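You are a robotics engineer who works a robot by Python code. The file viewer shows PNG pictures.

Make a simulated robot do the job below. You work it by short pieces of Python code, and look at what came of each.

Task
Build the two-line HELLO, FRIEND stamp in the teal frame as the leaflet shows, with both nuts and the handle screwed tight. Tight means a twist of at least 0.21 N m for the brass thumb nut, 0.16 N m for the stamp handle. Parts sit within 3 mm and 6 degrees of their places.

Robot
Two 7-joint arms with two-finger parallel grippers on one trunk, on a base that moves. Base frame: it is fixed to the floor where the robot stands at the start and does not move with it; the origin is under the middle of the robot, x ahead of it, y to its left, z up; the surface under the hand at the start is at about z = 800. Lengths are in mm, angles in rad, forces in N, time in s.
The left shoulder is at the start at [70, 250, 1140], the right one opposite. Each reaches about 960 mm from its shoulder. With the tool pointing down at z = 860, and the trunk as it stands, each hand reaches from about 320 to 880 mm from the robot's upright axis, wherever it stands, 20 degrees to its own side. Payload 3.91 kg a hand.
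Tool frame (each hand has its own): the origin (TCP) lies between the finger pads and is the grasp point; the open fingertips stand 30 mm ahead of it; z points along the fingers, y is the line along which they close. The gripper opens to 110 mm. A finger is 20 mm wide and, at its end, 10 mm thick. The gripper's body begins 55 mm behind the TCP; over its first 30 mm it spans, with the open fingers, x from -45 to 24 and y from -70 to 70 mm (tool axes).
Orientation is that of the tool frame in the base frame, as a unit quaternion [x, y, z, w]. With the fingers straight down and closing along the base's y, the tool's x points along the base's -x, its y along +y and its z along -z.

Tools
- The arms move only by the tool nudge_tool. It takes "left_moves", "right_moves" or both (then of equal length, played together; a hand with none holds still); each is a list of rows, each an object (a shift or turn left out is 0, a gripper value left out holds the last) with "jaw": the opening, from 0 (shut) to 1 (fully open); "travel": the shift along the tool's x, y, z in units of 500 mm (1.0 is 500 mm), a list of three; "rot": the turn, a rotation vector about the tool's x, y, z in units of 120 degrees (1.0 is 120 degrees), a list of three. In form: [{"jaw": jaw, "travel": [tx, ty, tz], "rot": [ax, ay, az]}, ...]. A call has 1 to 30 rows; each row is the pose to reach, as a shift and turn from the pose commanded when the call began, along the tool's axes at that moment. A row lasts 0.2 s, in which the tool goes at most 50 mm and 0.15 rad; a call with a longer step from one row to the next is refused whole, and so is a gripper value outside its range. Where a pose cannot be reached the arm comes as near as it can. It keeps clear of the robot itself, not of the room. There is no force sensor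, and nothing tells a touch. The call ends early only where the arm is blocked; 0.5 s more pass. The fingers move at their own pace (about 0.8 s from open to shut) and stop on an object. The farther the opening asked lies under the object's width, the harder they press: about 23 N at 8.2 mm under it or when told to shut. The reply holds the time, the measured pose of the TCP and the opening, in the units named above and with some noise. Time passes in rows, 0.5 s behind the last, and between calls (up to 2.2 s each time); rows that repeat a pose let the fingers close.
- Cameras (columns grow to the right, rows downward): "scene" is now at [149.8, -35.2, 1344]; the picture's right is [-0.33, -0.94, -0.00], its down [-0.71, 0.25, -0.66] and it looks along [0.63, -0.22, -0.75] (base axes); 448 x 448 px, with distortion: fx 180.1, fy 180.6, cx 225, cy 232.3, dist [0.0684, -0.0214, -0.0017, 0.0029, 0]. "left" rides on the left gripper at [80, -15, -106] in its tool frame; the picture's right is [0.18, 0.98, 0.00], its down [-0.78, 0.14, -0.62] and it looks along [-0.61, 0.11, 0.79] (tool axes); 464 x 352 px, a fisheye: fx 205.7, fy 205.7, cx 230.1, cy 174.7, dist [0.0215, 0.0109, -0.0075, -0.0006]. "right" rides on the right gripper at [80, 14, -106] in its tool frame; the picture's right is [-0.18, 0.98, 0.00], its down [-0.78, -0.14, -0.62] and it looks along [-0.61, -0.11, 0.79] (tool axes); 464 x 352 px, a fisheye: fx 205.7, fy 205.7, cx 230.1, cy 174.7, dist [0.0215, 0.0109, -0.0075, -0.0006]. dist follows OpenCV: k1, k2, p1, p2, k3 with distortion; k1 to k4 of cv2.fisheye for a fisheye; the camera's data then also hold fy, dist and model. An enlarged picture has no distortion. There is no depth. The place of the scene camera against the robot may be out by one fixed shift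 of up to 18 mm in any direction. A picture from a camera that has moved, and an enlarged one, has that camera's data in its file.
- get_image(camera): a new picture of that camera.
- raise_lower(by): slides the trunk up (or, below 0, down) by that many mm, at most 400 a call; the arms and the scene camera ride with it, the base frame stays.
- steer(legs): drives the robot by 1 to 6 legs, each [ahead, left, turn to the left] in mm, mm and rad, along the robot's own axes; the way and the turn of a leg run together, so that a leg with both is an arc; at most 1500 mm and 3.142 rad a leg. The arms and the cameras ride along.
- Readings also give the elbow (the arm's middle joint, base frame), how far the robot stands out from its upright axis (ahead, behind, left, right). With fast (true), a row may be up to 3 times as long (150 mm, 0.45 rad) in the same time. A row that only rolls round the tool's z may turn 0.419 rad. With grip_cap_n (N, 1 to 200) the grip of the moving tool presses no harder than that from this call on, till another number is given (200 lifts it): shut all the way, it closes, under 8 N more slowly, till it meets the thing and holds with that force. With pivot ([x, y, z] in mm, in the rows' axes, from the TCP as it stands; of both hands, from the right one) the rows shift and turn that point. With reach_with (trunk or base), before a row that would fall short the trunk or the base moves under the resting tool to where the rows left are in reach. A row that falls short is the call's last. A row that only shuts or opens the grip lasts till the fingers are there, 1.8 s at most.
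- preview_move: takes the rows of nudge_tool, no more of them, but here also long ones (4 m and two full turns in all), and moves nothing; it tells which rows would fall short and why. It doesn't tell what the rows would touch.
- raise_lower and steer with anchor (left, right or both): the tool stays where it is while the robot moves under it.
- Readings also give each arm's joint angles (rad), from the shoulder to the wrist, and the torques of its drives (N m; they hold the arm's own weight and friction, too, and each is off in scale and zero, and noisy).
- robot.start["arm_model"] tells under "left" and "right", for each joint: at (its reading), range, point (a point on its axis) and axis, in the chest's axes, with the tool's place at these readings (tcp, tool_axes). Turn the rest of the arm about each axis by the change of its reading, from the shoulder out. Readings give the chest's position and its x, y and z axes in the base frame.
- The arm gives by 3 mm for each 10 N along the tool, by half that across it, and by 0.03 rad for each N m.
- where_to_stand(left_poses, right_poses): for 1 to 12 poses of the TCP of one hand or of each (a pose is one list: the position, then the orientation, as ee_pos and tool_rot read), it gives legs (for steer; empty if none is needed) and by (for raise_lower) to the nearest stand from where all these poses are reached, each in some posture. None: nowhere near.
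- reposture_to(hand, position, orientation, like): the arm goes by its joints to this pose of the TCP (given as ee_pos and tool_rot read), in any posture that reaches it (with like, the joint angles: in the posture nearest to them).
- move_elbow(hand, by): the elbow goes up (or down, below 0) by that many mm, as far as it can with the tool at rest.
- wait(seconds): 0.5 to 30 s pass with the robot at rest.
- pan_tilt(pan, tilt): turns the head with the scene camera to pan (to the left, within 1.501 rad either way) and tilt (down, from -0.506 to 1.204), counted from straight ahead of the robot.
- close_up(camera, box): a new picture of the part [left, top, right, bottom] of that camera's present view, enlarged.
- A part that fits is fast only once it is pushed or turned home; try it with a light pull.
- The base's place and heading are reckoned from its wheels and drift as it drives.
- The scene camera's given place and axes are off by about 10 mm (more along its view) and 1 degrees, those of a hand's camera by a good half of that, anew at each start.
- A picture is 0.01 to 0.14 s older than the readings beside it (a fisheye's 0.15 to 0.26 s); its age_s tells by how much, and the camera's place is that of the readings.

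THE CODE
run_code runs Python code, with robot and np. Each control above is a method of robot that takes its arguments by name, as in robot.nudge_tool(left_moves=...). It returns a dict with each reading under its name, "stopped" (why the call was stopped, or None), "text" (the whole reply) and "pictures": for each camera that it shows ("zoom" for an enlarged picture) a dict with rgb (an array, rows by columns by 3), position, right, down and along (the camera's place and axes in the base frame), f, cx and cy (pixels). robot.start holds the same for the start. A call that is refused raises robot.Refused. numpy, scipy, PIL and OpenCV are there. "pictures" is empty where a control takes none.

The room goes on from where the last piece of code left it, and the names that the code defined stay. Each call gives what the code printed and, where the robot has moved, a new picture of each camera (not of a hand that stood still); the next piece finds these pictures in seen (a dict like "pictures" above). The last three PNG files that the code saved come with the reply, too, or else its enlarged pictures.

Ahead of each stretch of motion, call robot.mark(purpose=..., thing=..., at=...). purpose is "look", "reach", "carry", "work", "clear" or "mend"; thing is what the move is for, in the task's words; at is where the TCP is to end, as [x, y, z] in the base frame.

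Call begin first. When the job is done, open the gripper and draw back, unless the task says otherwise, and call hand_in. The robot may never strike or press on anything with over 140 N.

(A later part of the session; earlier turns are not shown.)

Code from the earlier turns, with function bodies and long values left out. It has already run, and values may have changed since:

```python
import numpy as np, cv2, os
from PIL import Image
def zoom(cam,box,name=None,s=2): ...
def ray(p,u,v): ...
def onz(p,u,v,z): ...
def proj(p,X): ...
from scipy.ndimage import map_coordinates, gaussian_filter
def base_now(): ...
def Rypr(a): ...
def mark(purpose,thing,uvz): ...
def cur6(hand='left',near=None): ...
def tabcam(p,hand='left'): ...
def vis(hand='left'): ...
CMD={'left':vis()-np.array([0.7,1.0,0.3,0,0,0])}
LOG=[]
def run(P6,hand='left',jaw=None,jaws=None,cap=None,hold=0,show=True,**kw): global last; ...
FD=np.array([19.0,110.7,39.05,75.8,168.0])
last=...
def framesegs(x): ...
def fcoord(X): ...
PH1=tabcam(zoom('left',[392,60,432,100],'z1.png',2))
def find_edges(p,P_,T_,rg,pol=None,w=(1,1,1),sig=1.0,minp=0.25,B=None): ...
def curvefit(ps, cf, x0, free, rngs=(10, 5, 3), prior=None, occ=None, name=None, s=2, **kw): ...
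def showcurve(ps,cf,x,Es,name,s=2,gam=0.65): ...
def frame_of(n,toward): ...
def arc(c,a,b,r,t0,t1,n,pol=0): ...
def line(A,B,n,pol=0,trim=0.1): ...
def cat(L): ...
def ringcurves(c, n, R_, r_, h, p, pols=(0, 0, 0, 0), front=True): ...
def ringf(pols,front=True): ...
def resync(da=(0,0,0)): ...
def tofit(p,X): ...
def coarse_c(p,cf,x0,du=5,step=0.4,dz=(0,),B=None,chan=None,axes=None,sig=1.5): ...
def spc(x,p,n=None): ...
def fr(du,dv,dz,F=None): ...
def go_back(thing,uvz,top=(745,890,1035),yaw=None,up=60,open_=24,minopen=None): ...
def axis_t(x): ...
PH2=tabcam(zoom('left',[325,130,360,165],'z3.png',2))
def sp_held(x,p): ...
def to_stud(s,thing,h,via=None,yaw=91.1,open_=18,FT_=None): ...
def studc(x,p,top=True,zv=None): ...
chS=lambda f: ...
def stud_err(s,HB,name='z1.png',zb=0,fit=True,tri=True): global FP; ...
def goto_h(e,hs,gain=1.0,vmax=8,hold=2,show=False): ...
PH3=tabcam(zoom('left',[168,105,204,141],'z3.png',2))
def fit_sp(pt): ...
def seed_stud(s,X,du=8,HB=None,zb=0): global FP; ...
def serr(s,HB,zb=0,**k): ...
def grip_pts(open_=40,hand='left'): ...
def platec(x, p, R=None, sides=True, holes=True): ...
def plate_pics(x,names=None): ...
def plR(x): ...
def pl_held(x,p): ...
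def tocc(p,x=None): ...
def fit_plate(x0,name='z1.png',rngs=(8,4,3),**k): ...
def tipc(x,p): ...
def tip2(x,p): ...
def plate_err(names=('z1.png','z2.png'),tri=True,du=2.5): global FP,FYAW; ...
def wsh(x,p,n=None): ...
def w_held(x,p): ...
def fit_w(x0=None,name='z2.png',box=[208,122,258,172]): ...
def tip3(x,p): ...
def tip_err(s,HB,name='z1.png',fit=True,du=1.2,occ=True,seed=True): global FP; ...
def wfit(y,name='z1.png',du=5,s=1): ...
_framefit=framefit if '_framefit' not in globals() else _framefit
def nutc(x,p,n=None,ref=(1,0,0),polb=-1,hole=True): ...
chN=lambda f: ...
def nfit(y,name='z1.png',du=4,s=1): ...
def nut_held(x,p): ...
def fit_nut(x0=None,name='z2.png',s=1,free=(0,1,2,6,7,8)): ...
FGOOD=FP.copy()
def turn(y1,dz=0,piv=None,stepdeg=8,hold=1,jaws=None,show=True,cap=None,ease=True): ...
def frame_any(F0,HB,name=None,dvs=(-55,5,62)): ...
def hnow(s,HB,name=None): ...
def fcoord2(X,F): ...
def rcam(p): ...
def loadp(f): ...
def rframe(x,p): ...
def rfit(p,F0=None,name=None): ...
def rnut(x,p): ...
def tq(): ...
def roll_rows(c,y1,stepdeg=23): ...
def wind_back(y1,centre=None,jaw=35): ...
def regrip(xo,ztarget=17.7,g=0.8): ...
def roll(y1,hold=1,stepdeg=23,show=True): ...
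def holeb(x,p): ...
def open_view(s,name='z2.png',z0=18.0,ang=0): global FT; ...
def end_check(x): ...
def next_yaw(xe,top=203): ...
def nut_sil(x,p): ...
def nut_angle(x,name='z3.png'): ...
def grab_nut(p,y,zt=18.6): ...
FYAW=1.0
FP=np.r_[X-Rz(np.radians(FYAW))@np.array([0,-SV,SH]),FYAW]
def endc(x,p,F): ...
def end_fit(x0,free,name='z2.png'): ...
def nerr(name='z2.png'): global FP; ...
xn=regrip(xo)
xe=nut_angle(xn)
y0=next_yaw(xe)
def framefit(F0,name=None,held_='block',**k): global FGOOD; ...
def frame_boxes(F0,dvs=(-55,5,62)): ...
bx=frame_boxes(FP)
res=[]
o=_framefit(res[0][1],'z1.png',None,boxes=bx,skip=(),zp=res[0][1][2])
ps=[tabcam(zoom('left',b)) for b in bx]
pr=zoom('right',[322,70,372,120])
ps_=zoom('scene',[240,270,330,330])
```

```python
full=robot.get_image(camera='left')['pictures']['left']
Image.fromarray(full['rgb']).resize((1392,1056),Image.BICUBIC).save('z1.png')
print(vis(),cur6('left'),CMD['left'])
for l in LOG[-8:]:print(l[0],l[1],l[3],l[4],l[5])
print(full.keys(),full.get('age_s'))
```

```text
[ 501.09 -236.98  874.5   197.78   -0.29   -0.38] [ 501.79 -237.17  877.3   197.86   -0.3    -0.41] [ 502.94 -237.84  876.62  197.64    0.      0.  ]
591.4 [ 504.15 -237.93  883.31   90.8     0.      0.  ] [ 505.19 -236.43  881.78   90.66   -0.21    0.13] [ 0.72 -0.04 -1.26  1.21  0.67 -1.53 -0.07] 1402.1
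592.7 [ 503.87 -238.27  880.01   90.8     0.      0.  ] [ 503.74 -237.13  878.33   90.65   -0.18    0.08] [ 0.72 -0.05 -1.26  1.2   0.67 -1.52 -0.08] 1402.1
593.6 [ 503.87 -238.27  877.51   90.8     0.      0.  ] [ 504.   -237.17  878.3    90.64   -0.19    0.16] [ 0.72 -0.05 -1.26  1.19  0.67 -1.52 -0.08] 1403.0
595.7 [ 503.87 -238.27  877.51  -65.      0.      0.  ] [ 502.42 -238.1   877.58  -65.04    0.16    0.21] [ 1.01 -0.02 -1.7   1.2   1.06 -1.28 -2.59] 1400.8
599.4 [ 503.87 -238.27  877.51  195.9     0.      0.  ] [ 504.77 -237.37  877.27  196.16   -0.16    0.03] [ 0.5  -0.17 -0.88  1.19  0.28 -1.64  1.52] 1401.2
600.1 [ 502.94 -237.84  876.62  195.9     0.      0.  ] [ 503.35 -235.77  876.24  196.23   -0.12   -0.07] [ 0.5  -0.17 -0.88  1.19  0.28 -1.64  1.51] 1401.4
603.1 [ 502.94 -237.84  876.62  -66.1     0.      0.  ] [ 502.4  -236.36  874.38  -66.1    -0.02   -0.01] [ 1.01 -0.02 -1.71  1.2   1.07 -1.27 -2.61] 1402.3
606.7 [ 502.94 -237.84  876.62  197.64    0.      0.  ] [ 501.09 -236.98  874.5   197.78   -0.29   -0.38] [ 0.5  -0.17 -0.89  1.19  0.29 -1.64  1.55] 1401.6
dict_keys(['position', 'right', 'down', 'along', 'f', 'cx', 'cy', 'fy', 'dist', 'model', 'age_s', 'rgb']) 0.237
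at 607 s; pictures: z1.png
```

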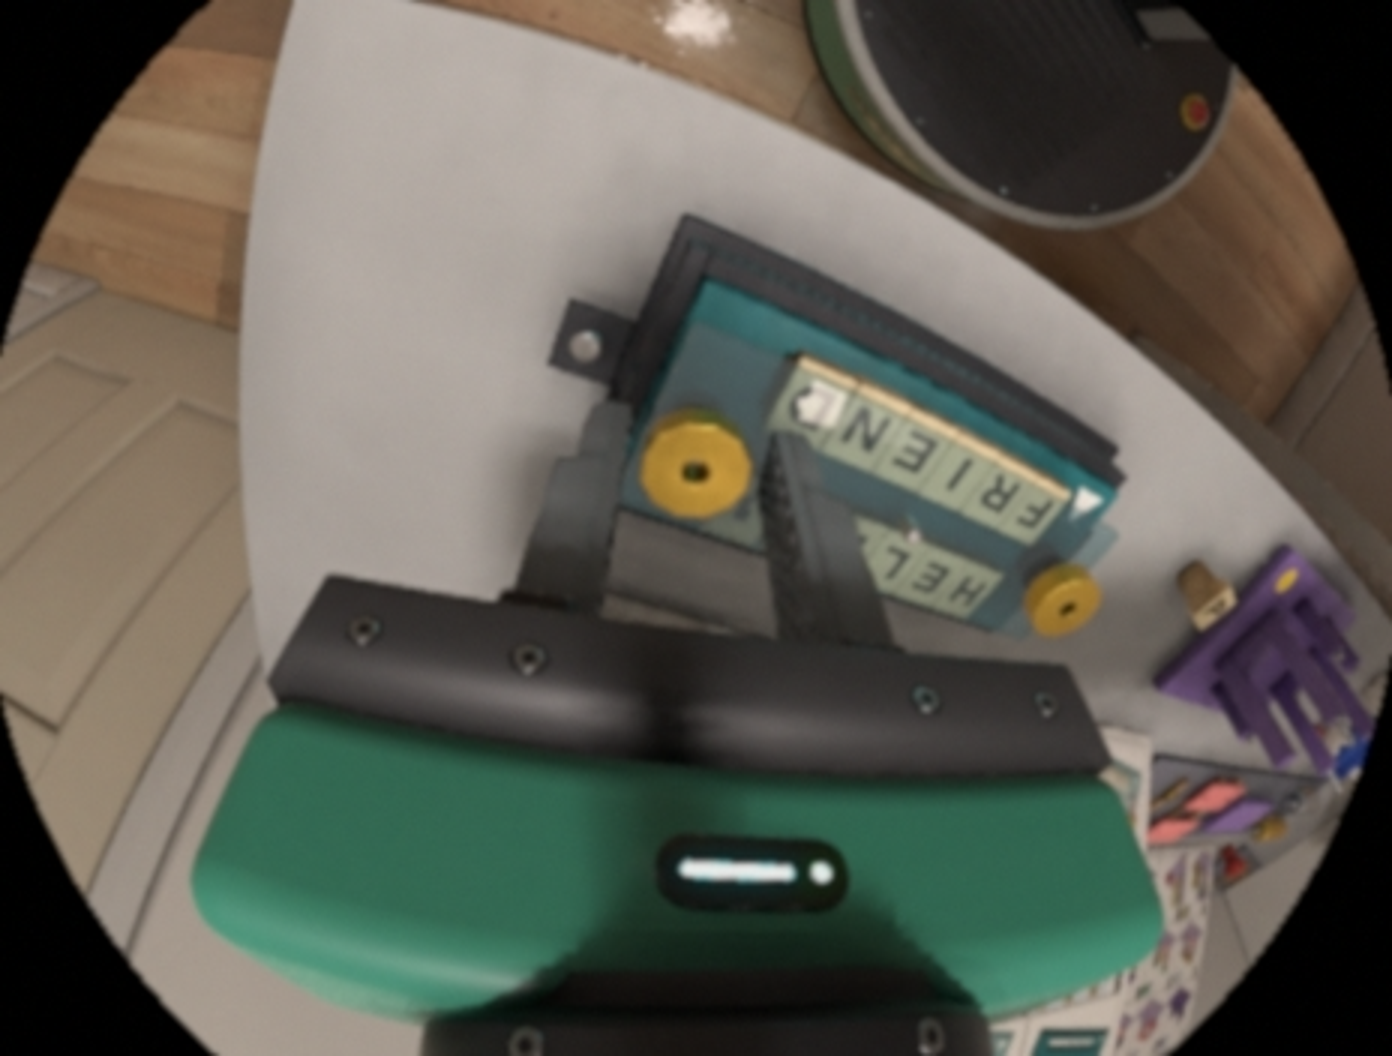

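```python
last=robot.wait(seconds=0.5)
def wind_back(y1,centre=None,jaw=35):
    c=CMD['left'].copy();P=[c];J=[jaw]
    if centre is not None: c=np.r_[centre,c[3],0,0];P.append(c);J.append(None)
    R_=roll_rows(c,y1);run(np.array(P+R_),jaws=J+[None]*len(R_),hold=2,show=False)
xo,hh=open_view(-1);print(FGOOD,vis(),CMD['left'])
```

```text
open: nut in tool [-0.12  0.08 18.02  0.26] res 0.31/0.16 foot-tip [ 0.66  0.67 -6.06] depth on axis -4.62
[ 501.77 -165.68  827.84    0.53] [ 503.1  -236.23  875.6   197.51   -0.12   -0.24] [ 502.94 -237.84  876.62  197.64    0.      0.  ]
at 607 s; pictures: scene, z2.png
```

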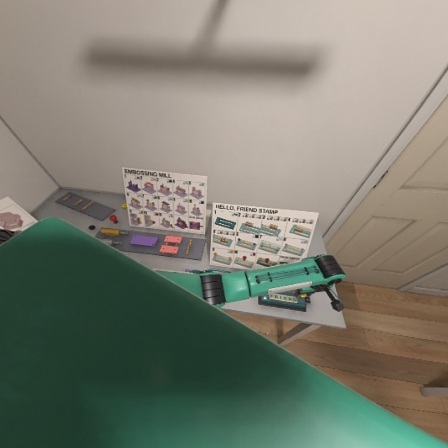

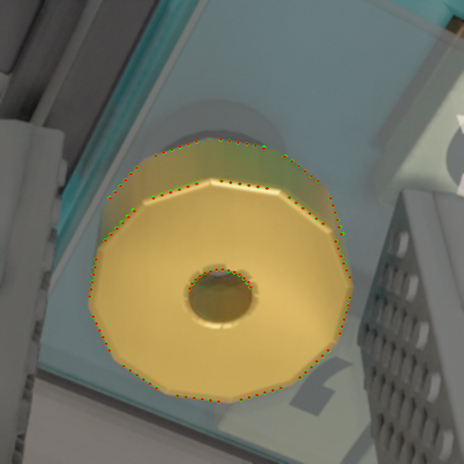

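```python
def stroke(s,deg=262,again=True):
    global xn,xe,xo,hh,y0
    xn=regrip(xo);print('   open',last['left_opening'])
    roll(CMD['left'][3]-deg,hold=1,show=False)
    xe=nut_angle(xn);t=tq()
    if t<0.22: print('TORQUE',t);return False
    y0=next_yaw(xe);wind_back(y0)
    xo,hh=open_view(s);return True
mark('work','brass thumb nut',CMD['left'][:3])
ok=stroke(-1)
if ok and hh>-6.8: ok=stroke(-1)
print(CMD['left'])
```

```text
held nut [-0.59 -0.19 18.08  0.17  0.05  0.07] res 0.23 [90]
   open 26.2
   yaw -64.4 nut [ 0.42 -0.12 18.08 -6.24] res 0.19 open 25.2 tau [0.29, 0.33, 0.38] vis-cmd [-1.1   1.38 -2.15  0.17]
   open: nut in tool [ 0.04 -0.72 19.67  1.13] res 0.26/0.21 foot-tip [ 0.9   0.78 -7.09] depth on axis -5.31
   held nut [-0.66 -0.11 18.49  0.52  0.42  0.78] res 0.36 [87]
   open 26.0
   yaw -62.6 nut [ 0.   -0.09 18.17 -6.45] res 0.32 open 25.3 tau [0.4, -0.52, 0.29] vis-cmd [-0.09  1.94 -1.02 -0.4 ]
   open: nut in tool [ 0.37 -0.47 17.97  0.03] res 0.40/0.21 foot-tip [ 1.31  0.69 -7.28] depth on axis -5.01
[ 503.11 -238.12  875.01  200.95    0.      0.  ]
at 622 s; pictures: scene, left, z1.png, z3.png, z2.png
```

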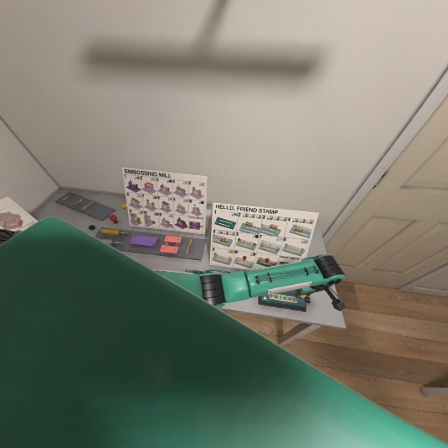

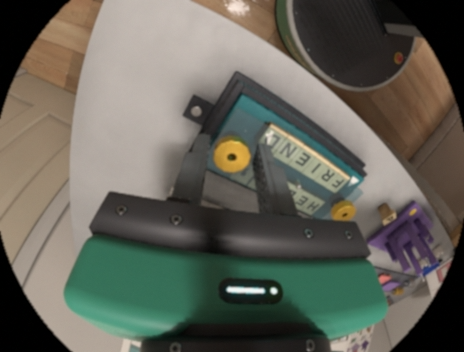

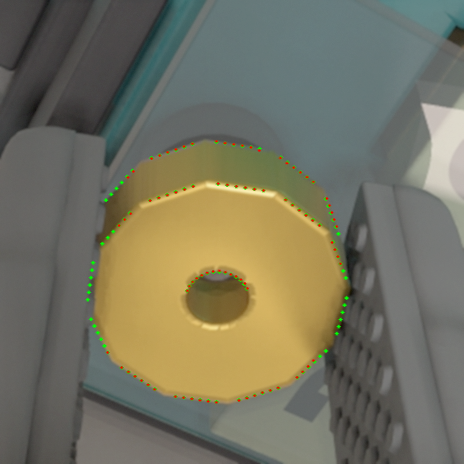

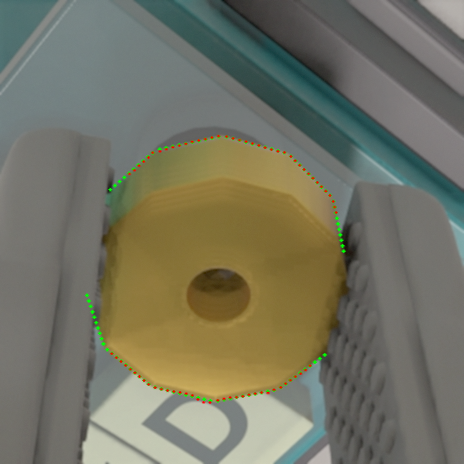

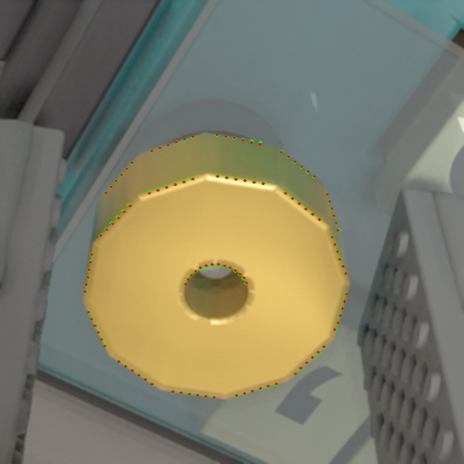

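```python
mark('work','brass thumb nut',CMD['left'][:3])
ok=stroke(-1,266)
print(CMD['left'])
p=zoom('left',[222,148,242,168]);Image.fromarray(p['rgb']).save('z1.png')
```

```text
held nut [ 0.19 -0.07 18.88 -0.21  0.09  0.17] res 0.34 [87]
   open 26.2
   yaw -65.0 nut [ 0.38 -0.12 18.6  -6.08] res 0.15 open 25.3 tau [0.35, 0.22, 0.26] vis-cmd [-0.65  1.15 -1.28 -0.06]
   open: nut in tool [ 0.21 -0.94 18.93  0.55] res 0.32/0.16 foot-tip [ 0.69  0.74 -8.62] depth on axis -7.04
[ 502.93 -238.48  874.83  198.87    0.      0.  ]
at 629 s; pictures: scene, z3.png, z2.png, z1.png
```

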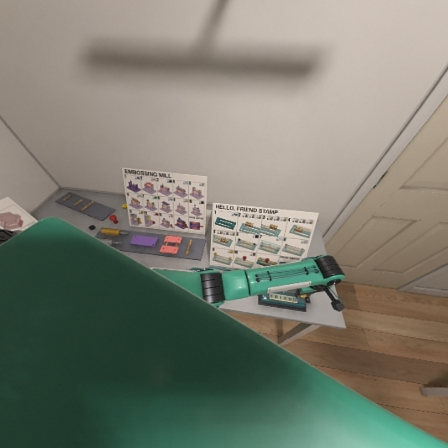

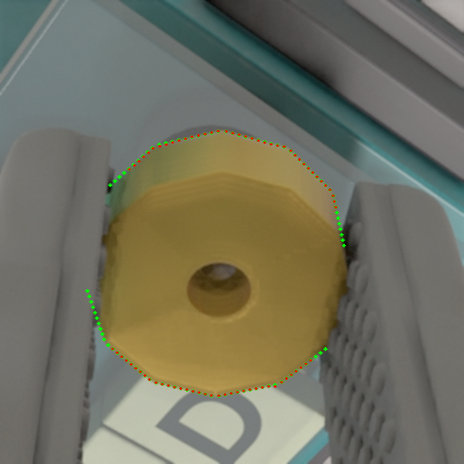

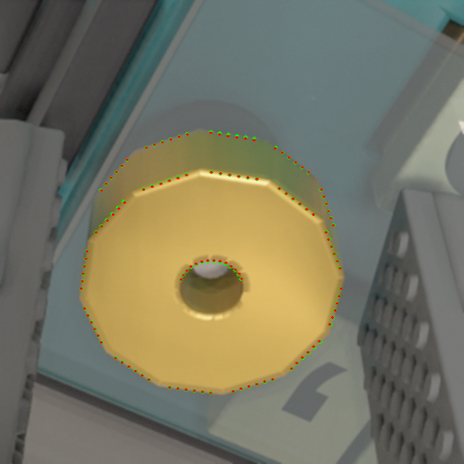

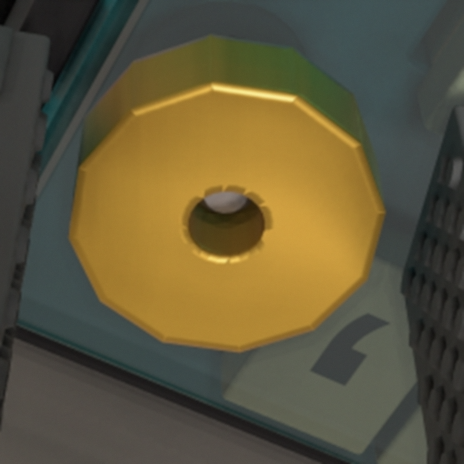

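```python
r=robot.get_image(camera='left');print([k for k in r.keys()])
mark('work','brass thumb nut',CMD['left'][:3])
xn=regrip(xo);print(last['left_opening'],tq())
ya=CMD['left'][3]
for d in (130,200,266):
    roll(ya-d,hold=1,show=False);t=tq();print(d,t,vis()[3]-CMD['left'][3],last['left_opening'])
    if t<0.2:break
xe=nut_angle(xn)
```

```text
['stopped', 'text', 'taken', 'pictures']
   held nut [-0.51 -0.   18.94 -0.31 -0.43  0.75] res 0.30 [87]
26.0 0.45
130 0.36 0.06664958100722629 25.3
200 0.36 -0.11351948817465884 25.3
266 0.37 0.05683222094114626 26.4
   yaw -67.1 nut [ 0.94 -0.03 18.68 -7.66] res 0.15 open 26.4 tau [0.39, 0.68, 0.37] vis-cmd [-1.59  2.26 -1.47  0.06]
at 634 s; pictures: scene, left, z1.png, z3.png
```

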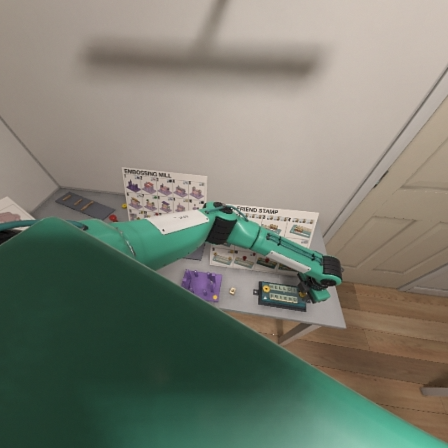

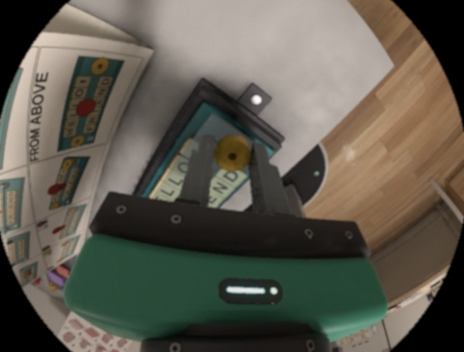

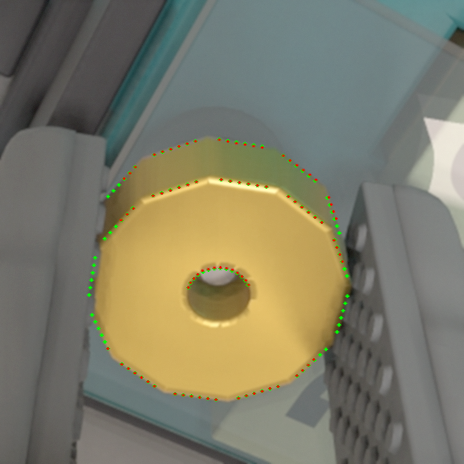

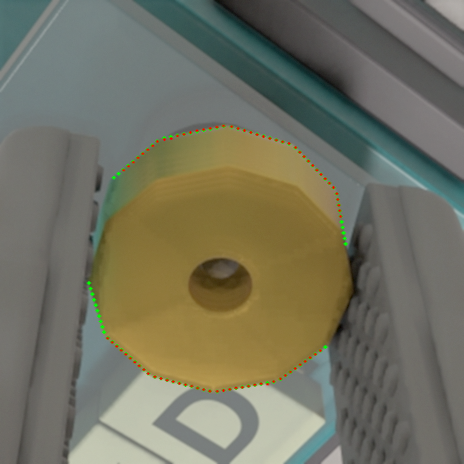

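```python
mark('work','brass thumb nut',CMD['left'][:3])
y0=next_yaw(xe);wind_back(y0)
xo,hh=open_view(-1);print(CMD['left'],vis(),FGOOD)
p=zoom('left',[222,148,242,168]);Image.fromarray(p['rgb']).save('z1.png')
```

```text
open: nut in tool [-0.13  0.5  18.68  4.81] res 0.28/0.22 foot-tip [ 0.74  0.69 -9.25] depth on axis -7.70
[ 502.98 -239.16  873.97  195.21    0.      0.  ] [ 502.07 -237.5   874.44  195.44   -0.07   -0.14] [ 500.68 -166.63  829.21    0.48]
at 638 s; pictures: scene, left, z2.png, z1.png
```

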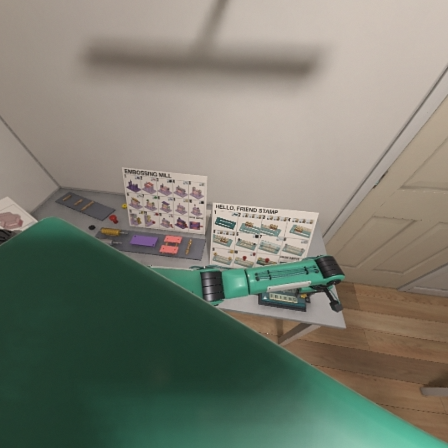

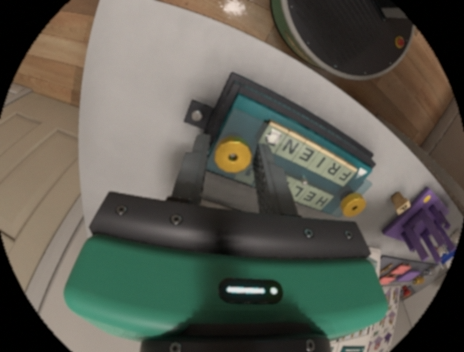

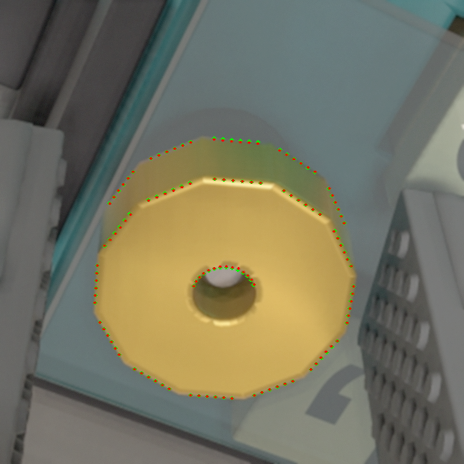

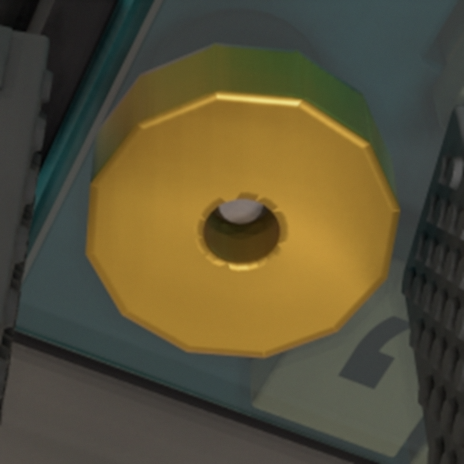

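```python
mark('work','brass thumb nut',CMD['left'][:3])
def regrip(xo,ztarget=18.2,g=0.8):
    c=CMD['left'].copy();R=Rypr(c[3:]);c[:3]+=R@np.array([xo[0]*g,(xo[1]+0.12)*g,np.clip(xo[2]-ztarget,-2,2)*0.7])
    if abs(xo[6])>2.5: c[3]+=xo[6]
    run([c,c],jaws=[None,0],show=False)
    x=fit_nut(np.r_[xo[0]*0.2,-0.12,ztarget,xo[3:6],0,0,0],'z1.png');return x
xn=regrip(xo);print(last['left_opening'],tq(),CMD['left'])
ya=CMD['left'][3]
for d in range(30,270,30):
    roll(ya-d,hold=1,show=False);t=tq();print(d,t,round(cur6('left')[3]-CMD['left'][3],2),last['left_opening'])
    if t<0.22:break
xe=nut_angle(xn)
```

```text
held nut [-0.38 -0.05 18.87  0.52 -0.26  0.63] res 0.35 [86]
25.9 0.6 [ 502.96 -238.65  873.63  200.02    0.      0.  ]
30 0.2 0.62 27.1
   yaw 170.0 nut [-0.98 -0.2  18.67 -6.76] res 0.30 open 27.1 tau [0.14, 0.14, 0.2] vis-cmd [ 0.13  1.52 -1.23  0.63]
at 640 s; pictures: scene, left, z1.png, z3.png
```

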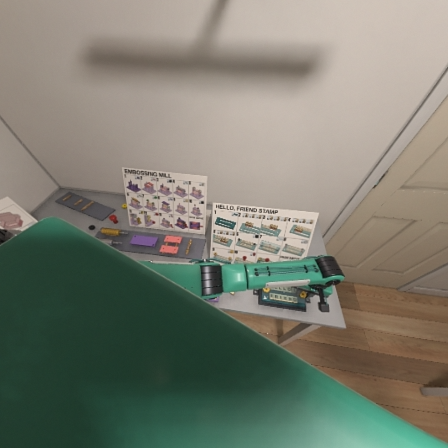

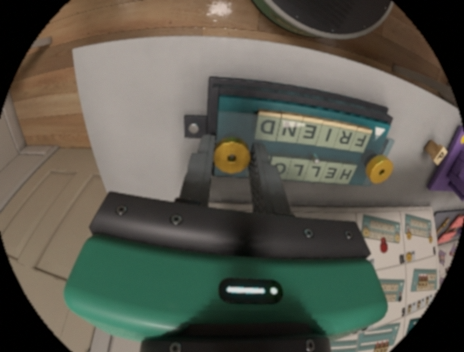

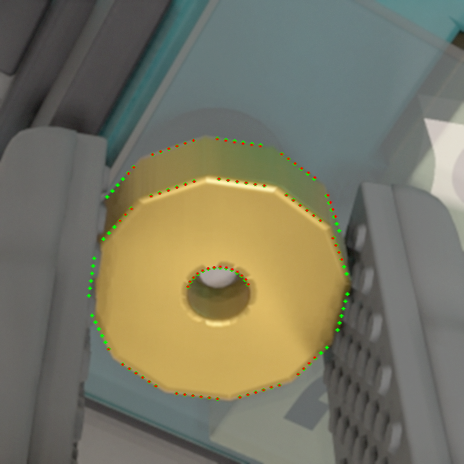

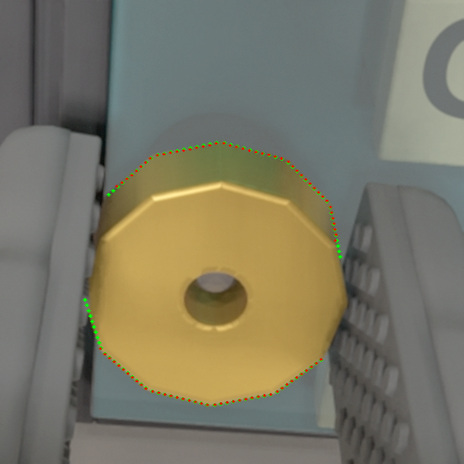

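```python
T=[]
for i in range(3):
    last=robot.wait(seconds=0.5);T.append((tq(),cur6('left')[3]-CMD['left'][3],last['left_opening'],*last['left_joint torques'][4:6]))
print(np.array(T))
xe=nut_angle(xn)
```

```text
[[ 0.21  0.25 26.9  -0.24 -0.38]
 [ 0.39  0.25 26.9  -0.35 -0.36]
 [ 0.26  0.25 26.9  -0.3   0.11]]
   yaw 170.0 nut [-0.4  -0.05 18.63 -2.1 ] res 0.25 open 26.9 tau [-0.3, 0.11, 0.26] vis-cmd [-0.78  2.87  0.6   0.34]
at 641 s; pictures: scene, z3.png
```

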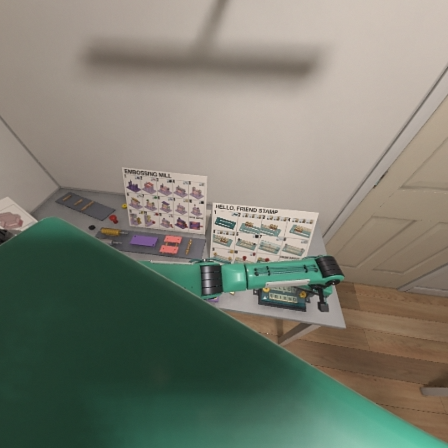

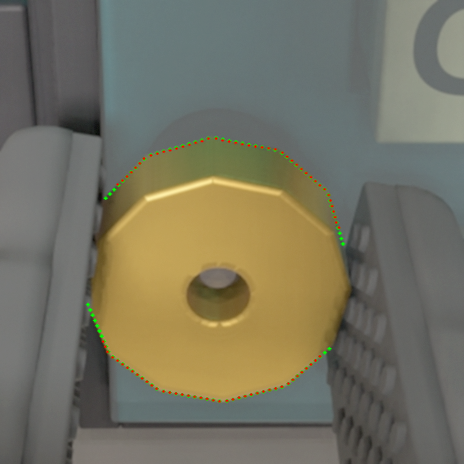

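```python
mark('work','brass thumb nut',CMD['left'][:3])
def rd(n=2):
    global last
    T=[(tq(),cur6('left')[3]-CMD['left'][3],last['left_opening'])]
    for i in range(n):
        last=robot.wait(seconds=0.5);T.append((tq(),cur6('left')[3]-CMD['left'][3],last['left_opening']))
    print(np.array(T).T)
ya=CMD['left'][3]
turn(ya-8,stepdeg=3,hold=2,show=False);rd(1)
xe=nut_angle(xn);print('nut abs',vis()[3]+xe[6])
```

```text
[[ 0.48  0.37]
 [ 0.15  0.15]
 [26.6  26.6 ]]
   yaw 162.0 nut [ 0.34 -0.06 18.45  5.91] res 0.27 open 26.6 tau [0.22, 0.23, 0.37] vis-cmd [ 0.87  1.77 -0.4   0.32]
nut abs 168.25699528068674
at 643 s; pictures: scene, left, z3.png
```

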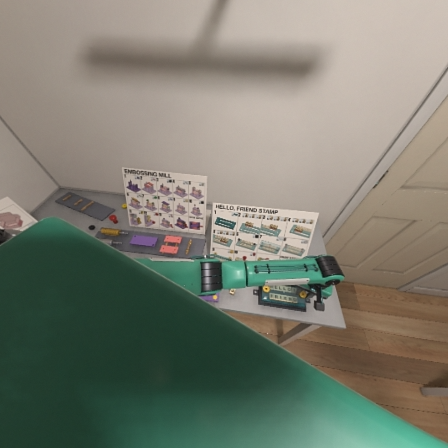

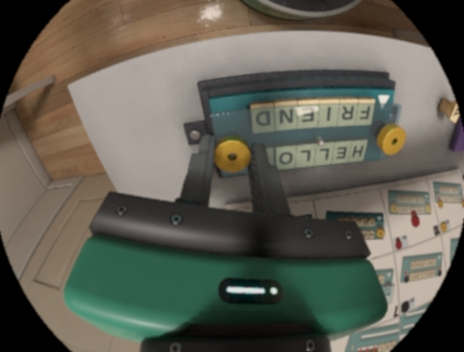

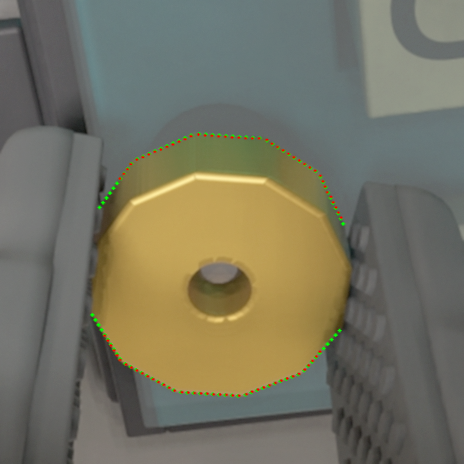

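```python
mark('work','brass thumb nut',CMD['left'][:3])
for k in range(3):
    ya=CMD['left'][3]
    turn(ya-4,stepdeg=3,hold=2,show=False);rd(1)
    xe=nut_angle(xn);print('nut abs',vis()[3]+xe[6])
    if tq()<0.05:break
```

```text
[[ 0.47  0.37]
 [ 0.36  0.51]
 [26.8  26.8 ]]
   yaw 158.0 nut [-0.69 -0.03 18.66  9.98] res 0.26 open 26.8 tau [-0.23, 0.51, 0.37] vis-cmd [-1.11  2.38 -0.94  0.4 ]
nut abs 168.40300317439286
[[ 0.33  0.39]
 [ 0.25  0.25]
 [26.2  26.2 ]]
   yaw 154.0 nut [-0.92 -0.02 18.93 14.22] res 0.24 open 26.2 tau [0.04, 0.8, 0.39] vis-cmd [-0.28  2.32 -0.4   0.1 ]
nut abs 168.3378443937241
[[ 0.48  0.47]
 [-0.08 -0.08]
 [25.6  25.6 ]]
   yaw 150.0 nut [ -1.09  -0.02  19.05 -11.51] res 0.19 open 25.6 tau [-0.19, 0.59, 0.47] vis-cmd [-0.6   2.57 -1.49  0.02]
nut abs 138.52892966728604
at 648 s; pictures: scene, left, z3.png
```

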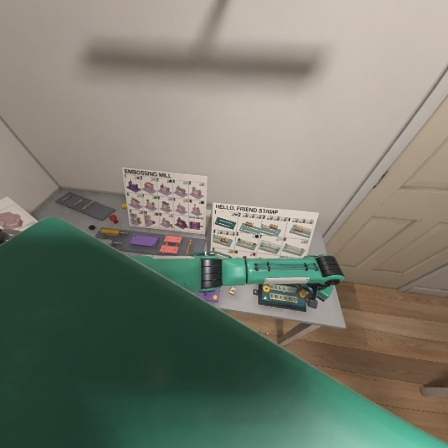

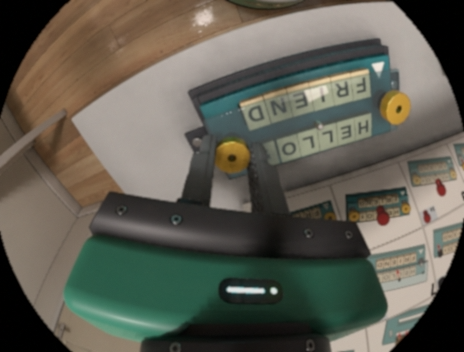

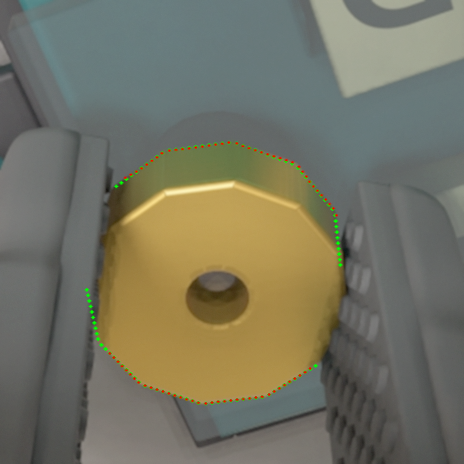

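```python
import linecache,re
keys=[k for k in linecache.cache if re.match(r'code\d+$',k)]
keys.sort(key=lambda k:int(k[4:]))
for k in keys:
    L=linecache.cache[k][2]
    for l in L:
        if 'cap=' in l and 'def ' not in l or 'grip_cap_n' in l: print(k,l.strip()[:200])
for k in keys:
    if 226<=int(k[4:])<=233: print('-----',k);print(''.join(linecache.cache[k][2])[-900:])
print(last['text'])
```

```text
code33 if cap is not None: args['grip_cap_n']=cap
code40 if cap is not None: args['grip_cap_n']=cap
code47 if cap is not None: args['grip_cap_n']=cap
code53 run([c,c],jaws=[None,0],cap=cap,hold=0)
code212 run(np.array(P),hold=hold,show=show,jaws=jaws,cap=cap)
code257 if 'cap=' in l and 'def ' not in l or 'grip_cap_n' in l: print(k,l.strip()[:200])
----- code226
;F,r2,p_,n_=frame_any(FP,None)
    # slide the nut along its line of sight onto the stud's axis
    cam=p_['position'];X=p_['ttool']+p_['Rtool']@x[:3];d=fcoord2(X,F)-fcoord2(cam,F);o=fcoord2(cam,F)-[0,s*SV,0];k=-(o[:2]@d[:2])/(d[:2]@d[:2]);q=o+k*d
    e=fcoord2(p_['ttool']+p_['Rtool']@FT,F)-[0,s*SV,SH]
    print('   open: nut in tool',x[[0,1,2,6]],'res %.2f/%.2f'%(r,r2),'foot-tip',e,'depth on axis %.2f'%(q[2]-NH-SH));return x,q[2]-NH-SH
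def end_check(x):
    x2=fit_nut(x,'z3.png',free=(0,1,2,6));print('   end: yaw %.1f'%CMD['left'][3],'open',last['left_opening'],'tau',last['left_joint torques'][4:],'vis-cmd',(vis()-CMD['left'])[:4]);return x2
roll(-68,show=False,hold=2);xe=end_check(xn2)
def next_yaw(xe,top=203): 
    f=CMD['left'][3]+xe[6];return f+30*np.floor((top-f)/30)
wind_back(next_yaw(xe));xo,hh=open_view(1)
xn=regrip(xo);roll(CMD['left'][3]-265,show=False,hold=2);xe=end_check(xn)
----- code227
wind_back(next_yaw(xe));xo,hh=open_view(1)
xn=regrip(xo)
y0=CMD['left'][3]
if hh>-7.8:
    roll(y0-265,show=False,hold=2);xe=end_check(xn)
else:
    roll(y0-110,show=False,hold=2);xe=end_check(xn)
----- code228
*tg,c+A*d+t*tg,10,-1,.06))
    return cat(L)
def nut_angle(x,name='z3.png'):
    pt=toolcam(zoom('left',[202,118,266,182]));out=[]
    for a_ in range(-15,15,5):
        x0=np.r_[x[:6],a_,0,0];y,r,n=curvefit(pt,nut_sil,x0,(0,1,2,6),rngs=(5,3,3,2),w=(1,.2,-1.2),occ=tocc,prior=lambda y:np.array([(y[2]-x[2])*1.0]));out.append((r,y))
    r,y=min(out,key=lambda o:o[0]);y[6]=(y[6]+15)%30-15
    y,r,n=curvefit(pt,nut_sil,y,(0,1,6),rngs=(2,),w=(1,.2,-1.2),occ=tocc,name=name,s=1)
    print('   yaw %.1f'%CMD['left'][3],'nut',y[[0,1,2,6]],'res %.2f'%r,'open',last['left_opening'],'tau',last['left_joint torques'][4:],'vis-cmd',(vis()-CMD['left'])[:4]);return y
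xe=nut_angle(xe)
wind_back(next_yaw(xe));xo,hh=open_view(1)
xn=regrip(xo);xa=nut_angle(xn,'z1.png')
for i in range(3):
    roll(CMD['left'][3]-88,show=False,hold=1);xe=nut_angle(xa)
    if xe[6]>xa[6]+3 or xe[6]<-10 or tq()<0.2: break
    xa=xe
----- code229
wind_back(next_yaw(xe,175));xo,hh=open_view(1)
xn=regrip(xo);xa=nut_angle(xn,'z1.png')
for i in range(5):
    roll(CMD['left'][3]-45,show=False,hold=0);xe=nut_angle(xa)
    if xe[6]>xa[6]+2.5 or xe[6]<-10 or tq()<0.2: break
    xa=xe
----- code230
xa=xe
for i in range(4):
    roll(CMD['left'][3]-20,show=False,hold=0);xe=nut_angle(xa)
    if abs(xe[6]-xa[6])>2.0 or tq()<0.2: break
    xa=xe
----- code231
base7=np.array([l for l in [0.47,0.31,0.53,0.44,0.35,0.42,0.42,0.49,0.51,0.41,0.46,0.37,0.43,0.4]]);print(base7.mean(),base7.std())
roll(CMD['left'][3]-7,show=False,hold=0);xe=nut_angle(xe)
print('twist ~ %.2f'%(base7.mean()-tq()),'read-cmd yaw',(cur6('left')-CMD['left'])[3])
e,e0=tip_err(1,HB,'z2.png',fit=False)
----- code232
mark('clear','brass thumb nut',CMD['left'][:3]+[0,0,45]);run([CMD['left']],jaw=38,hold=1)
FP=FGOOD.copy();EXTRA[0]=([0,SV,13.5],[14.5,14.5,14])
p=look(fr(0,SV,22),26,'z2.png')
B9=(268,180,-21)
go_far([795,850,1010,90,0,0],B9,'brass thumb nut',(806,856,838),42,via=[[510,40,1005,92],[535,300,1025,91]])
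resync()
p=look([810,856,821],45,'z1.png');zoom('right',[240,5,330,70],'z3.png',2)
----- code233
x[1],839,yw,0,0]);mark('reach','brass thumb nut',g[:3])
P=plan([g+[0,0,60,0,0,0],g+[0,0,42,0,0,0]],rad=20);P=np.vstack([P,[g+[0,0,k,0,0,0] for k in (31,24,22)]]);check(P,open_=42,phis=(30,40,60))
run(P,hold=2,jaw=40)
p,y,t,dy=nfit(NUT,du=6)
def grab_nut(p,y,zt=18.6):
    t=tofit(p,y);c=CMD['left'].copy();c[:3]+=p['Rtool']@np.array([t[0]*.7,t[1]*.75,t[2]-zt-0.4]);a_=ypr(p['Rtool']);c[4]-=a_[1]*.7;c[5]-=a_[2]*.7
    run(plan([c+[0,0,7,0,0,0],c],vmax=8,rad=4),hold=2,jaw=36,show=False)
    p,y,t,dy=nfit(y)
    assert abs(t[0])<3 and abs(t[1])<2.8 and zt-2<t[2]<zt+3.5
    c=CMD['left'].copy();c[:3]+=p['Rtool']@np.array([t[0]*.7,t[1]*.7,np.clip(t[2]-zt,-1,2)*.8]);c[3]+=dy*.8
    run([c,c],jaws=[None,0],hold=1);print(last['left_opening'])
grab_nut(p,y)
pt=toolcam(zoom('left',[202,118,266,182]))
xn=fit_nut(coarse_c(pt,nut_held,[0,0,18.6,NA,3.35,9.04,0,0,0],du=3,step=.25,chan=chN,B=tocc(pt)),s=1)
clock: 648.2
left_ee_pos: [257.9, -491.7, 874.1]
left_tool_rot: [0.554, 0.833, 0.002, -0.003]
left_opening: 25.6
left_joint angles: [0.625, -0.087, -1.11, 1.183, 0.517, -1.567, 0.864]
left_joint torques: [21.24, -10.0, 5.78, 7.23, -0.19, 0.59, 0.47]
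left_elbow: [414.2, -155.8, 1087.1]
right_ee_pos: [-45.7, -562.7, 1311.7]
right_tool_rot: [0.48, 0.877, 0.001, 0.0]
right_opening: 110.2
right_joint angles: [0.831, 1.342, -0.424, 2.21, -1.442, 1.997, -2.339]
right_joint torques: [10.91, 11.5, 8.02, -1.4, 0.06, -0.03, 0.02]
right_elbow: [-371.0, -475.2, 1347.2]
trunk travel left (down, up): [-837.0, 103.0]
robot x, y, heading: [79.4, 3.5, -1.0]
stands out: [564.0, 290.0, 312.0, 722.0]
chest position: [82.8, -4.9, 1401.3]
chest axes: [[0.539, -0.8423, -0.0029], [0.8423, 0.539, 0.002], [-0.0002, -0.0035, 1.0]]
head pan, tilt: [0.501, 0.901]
at 648 s; pictures: none, as the robot has not moved
```

```python
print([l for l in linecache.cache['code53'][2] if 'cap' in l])
mark('work','brass thumb nut',CMD['left'][:3])
roll(CMD['left'][3]-14,hold=0,show=False);rd(2)
xe=nut_angle(xn);print('nut abs',(vis()[3]+xe[6])%30, 168.3%30)
```

```text
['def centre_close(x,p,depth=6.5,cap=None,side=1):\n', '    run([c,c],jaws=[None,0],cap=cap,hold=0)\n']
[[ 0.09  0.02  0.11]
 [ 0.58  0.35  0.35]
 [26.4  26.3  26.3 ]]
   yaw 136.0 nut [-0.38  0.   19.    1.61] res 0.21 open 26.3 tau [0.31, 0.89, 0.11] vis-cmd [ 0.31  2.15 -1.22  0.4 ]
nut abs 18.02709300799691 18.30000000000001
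at 650 s; pictures: scene, left, z3.png
```

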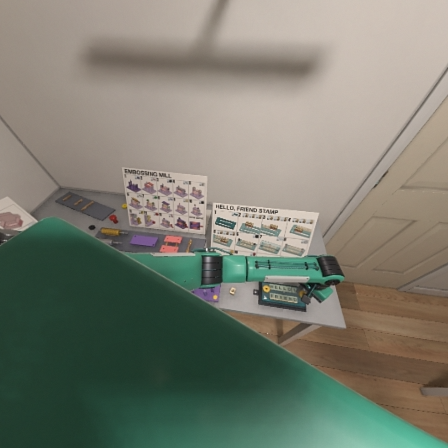

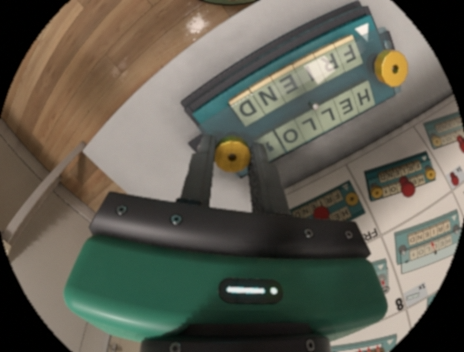

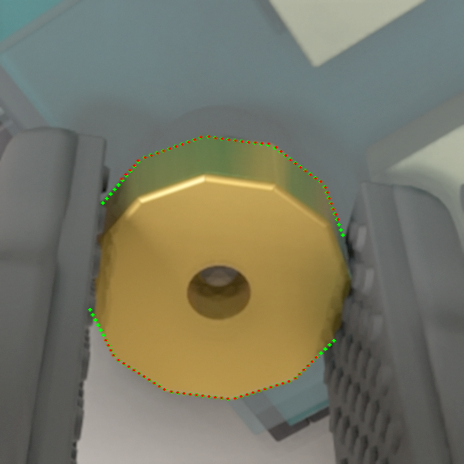

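```python
p=zoom('scene',[96,196,136,236])
ims=[p['rgb']]+[P['rgb'] for P in (PH1,PH2,PH3)]
H=max(i.shape[0] for i in ims)
Image.fromarray(np.hstack([np.pad(i,((0,H-i.shape[0]),(0,0),(0,0))) for i in ims])).save('z1.png')
for P in (PH1,PH2,PH3):print(P['position'],P['along'],P['f'],P['rgb'].shape)
```

```text
[ 436.06  811.85 1142.38] [-0.1  -0.6  -0.79] 695.9 (464, 464, 3)
[ 526.23  818.14 1124.3 ] [ 0.21 -0.56 -0.8 ] 1730.9 (464, 464, 3)
[ 740.97  869.72 1119.89] [ 0.41 -0.45 -0.8 ] 1730.9 (464, 464, 3)
at 650 s; pictures: z1.png
```

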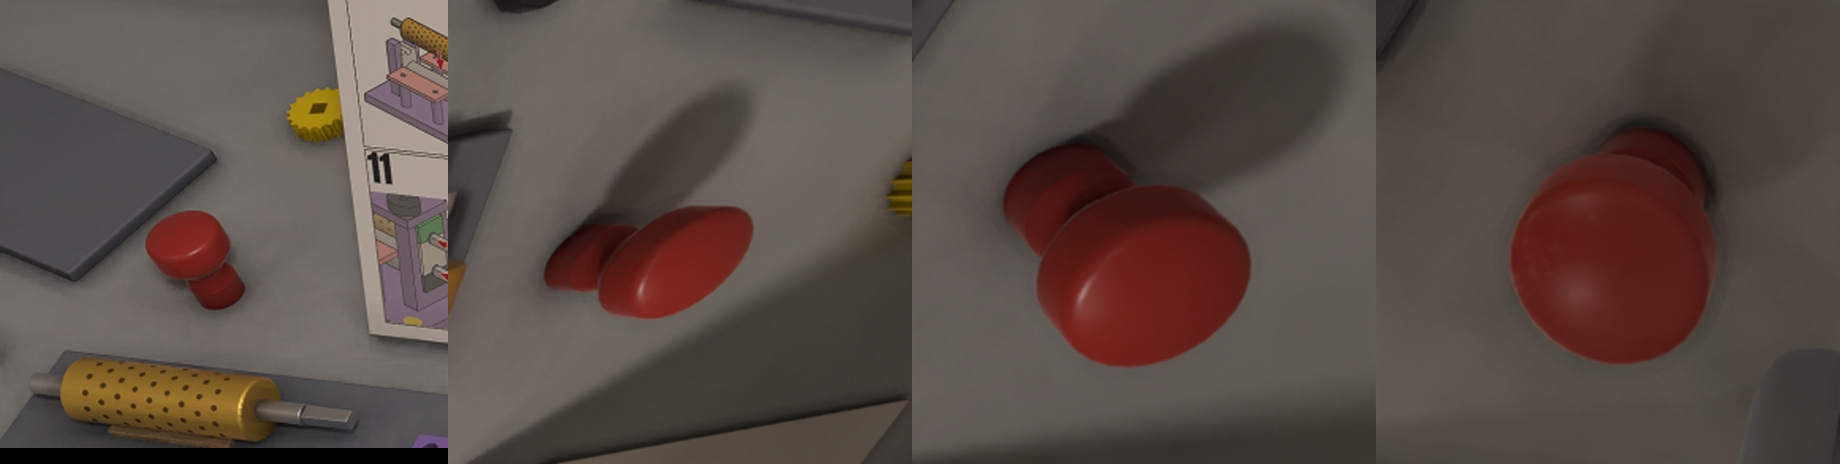

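```python
import cv2
from skimage import measure
```

```text
Traceback (most recent call last):
  File "code260", line 2, in <module>
    from skimage import measure
ModuleNotFoundError: No module named 'skimage'
at 650 s; pictures: none, as the robot has not moved
```

```python
import cv2
def redch(p):
    f=p['rgb'].astype(float);return gaussian_filter((f[...,0]-0.5*(f[...,1]+f[...,2]))/(f.sum(2)+40),0.8)
def redpts(p,thr=0.16,step=4):
    ch=redch(p);up=cv2.resize(ch,None,fx=4,fy=4,interpolation=cv2.INTER_CUBIC);m=(up>thr).astype(np.uint8)
    cs,_=cv2.findContours(m,cv2.RETR_EXTERNAL,cv2.CHAIN_APPROX_NONE);c=max(cs,key=cv2.contourArea)[:,0].astype(float)
    return (c[::4*step]+0.5)/4-0.5
def rays(p,uv): 
    d=np.array([ray(p,u,v)[1] for u,v in uv]);return d/np.linalg.norm(d,axis=1)[:,None]
ims=[]
for P in (PH2,PH3):
    uv=redpts(P);im=P['rgb'].copy()
    for u,v in uv: im[int(round(v)),int(round(u))]=(0,255,0)
    ims.append(cv2.resize(np.clip(im*1.6,0,255).astype(np.uint8),None,fx=2,fy=2,interpolation=cv2.INTER_NEAREST))
Image.fromarray(np.hstack(ims)).save('z1.png')
p=zoom('scene',[104,208,124,228],'z2.png',2)
print(base_now(),CMD['left'])
```

```text
(np.float64(61.12837858910287), np.float64(50.79302443315725), np.float64(-20.09577951308232), 1401.3) [ 502.96 -238.65  873.63  136.02    0.      0.  ]
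at 650 s; pictures: z1.png, z2.png
```

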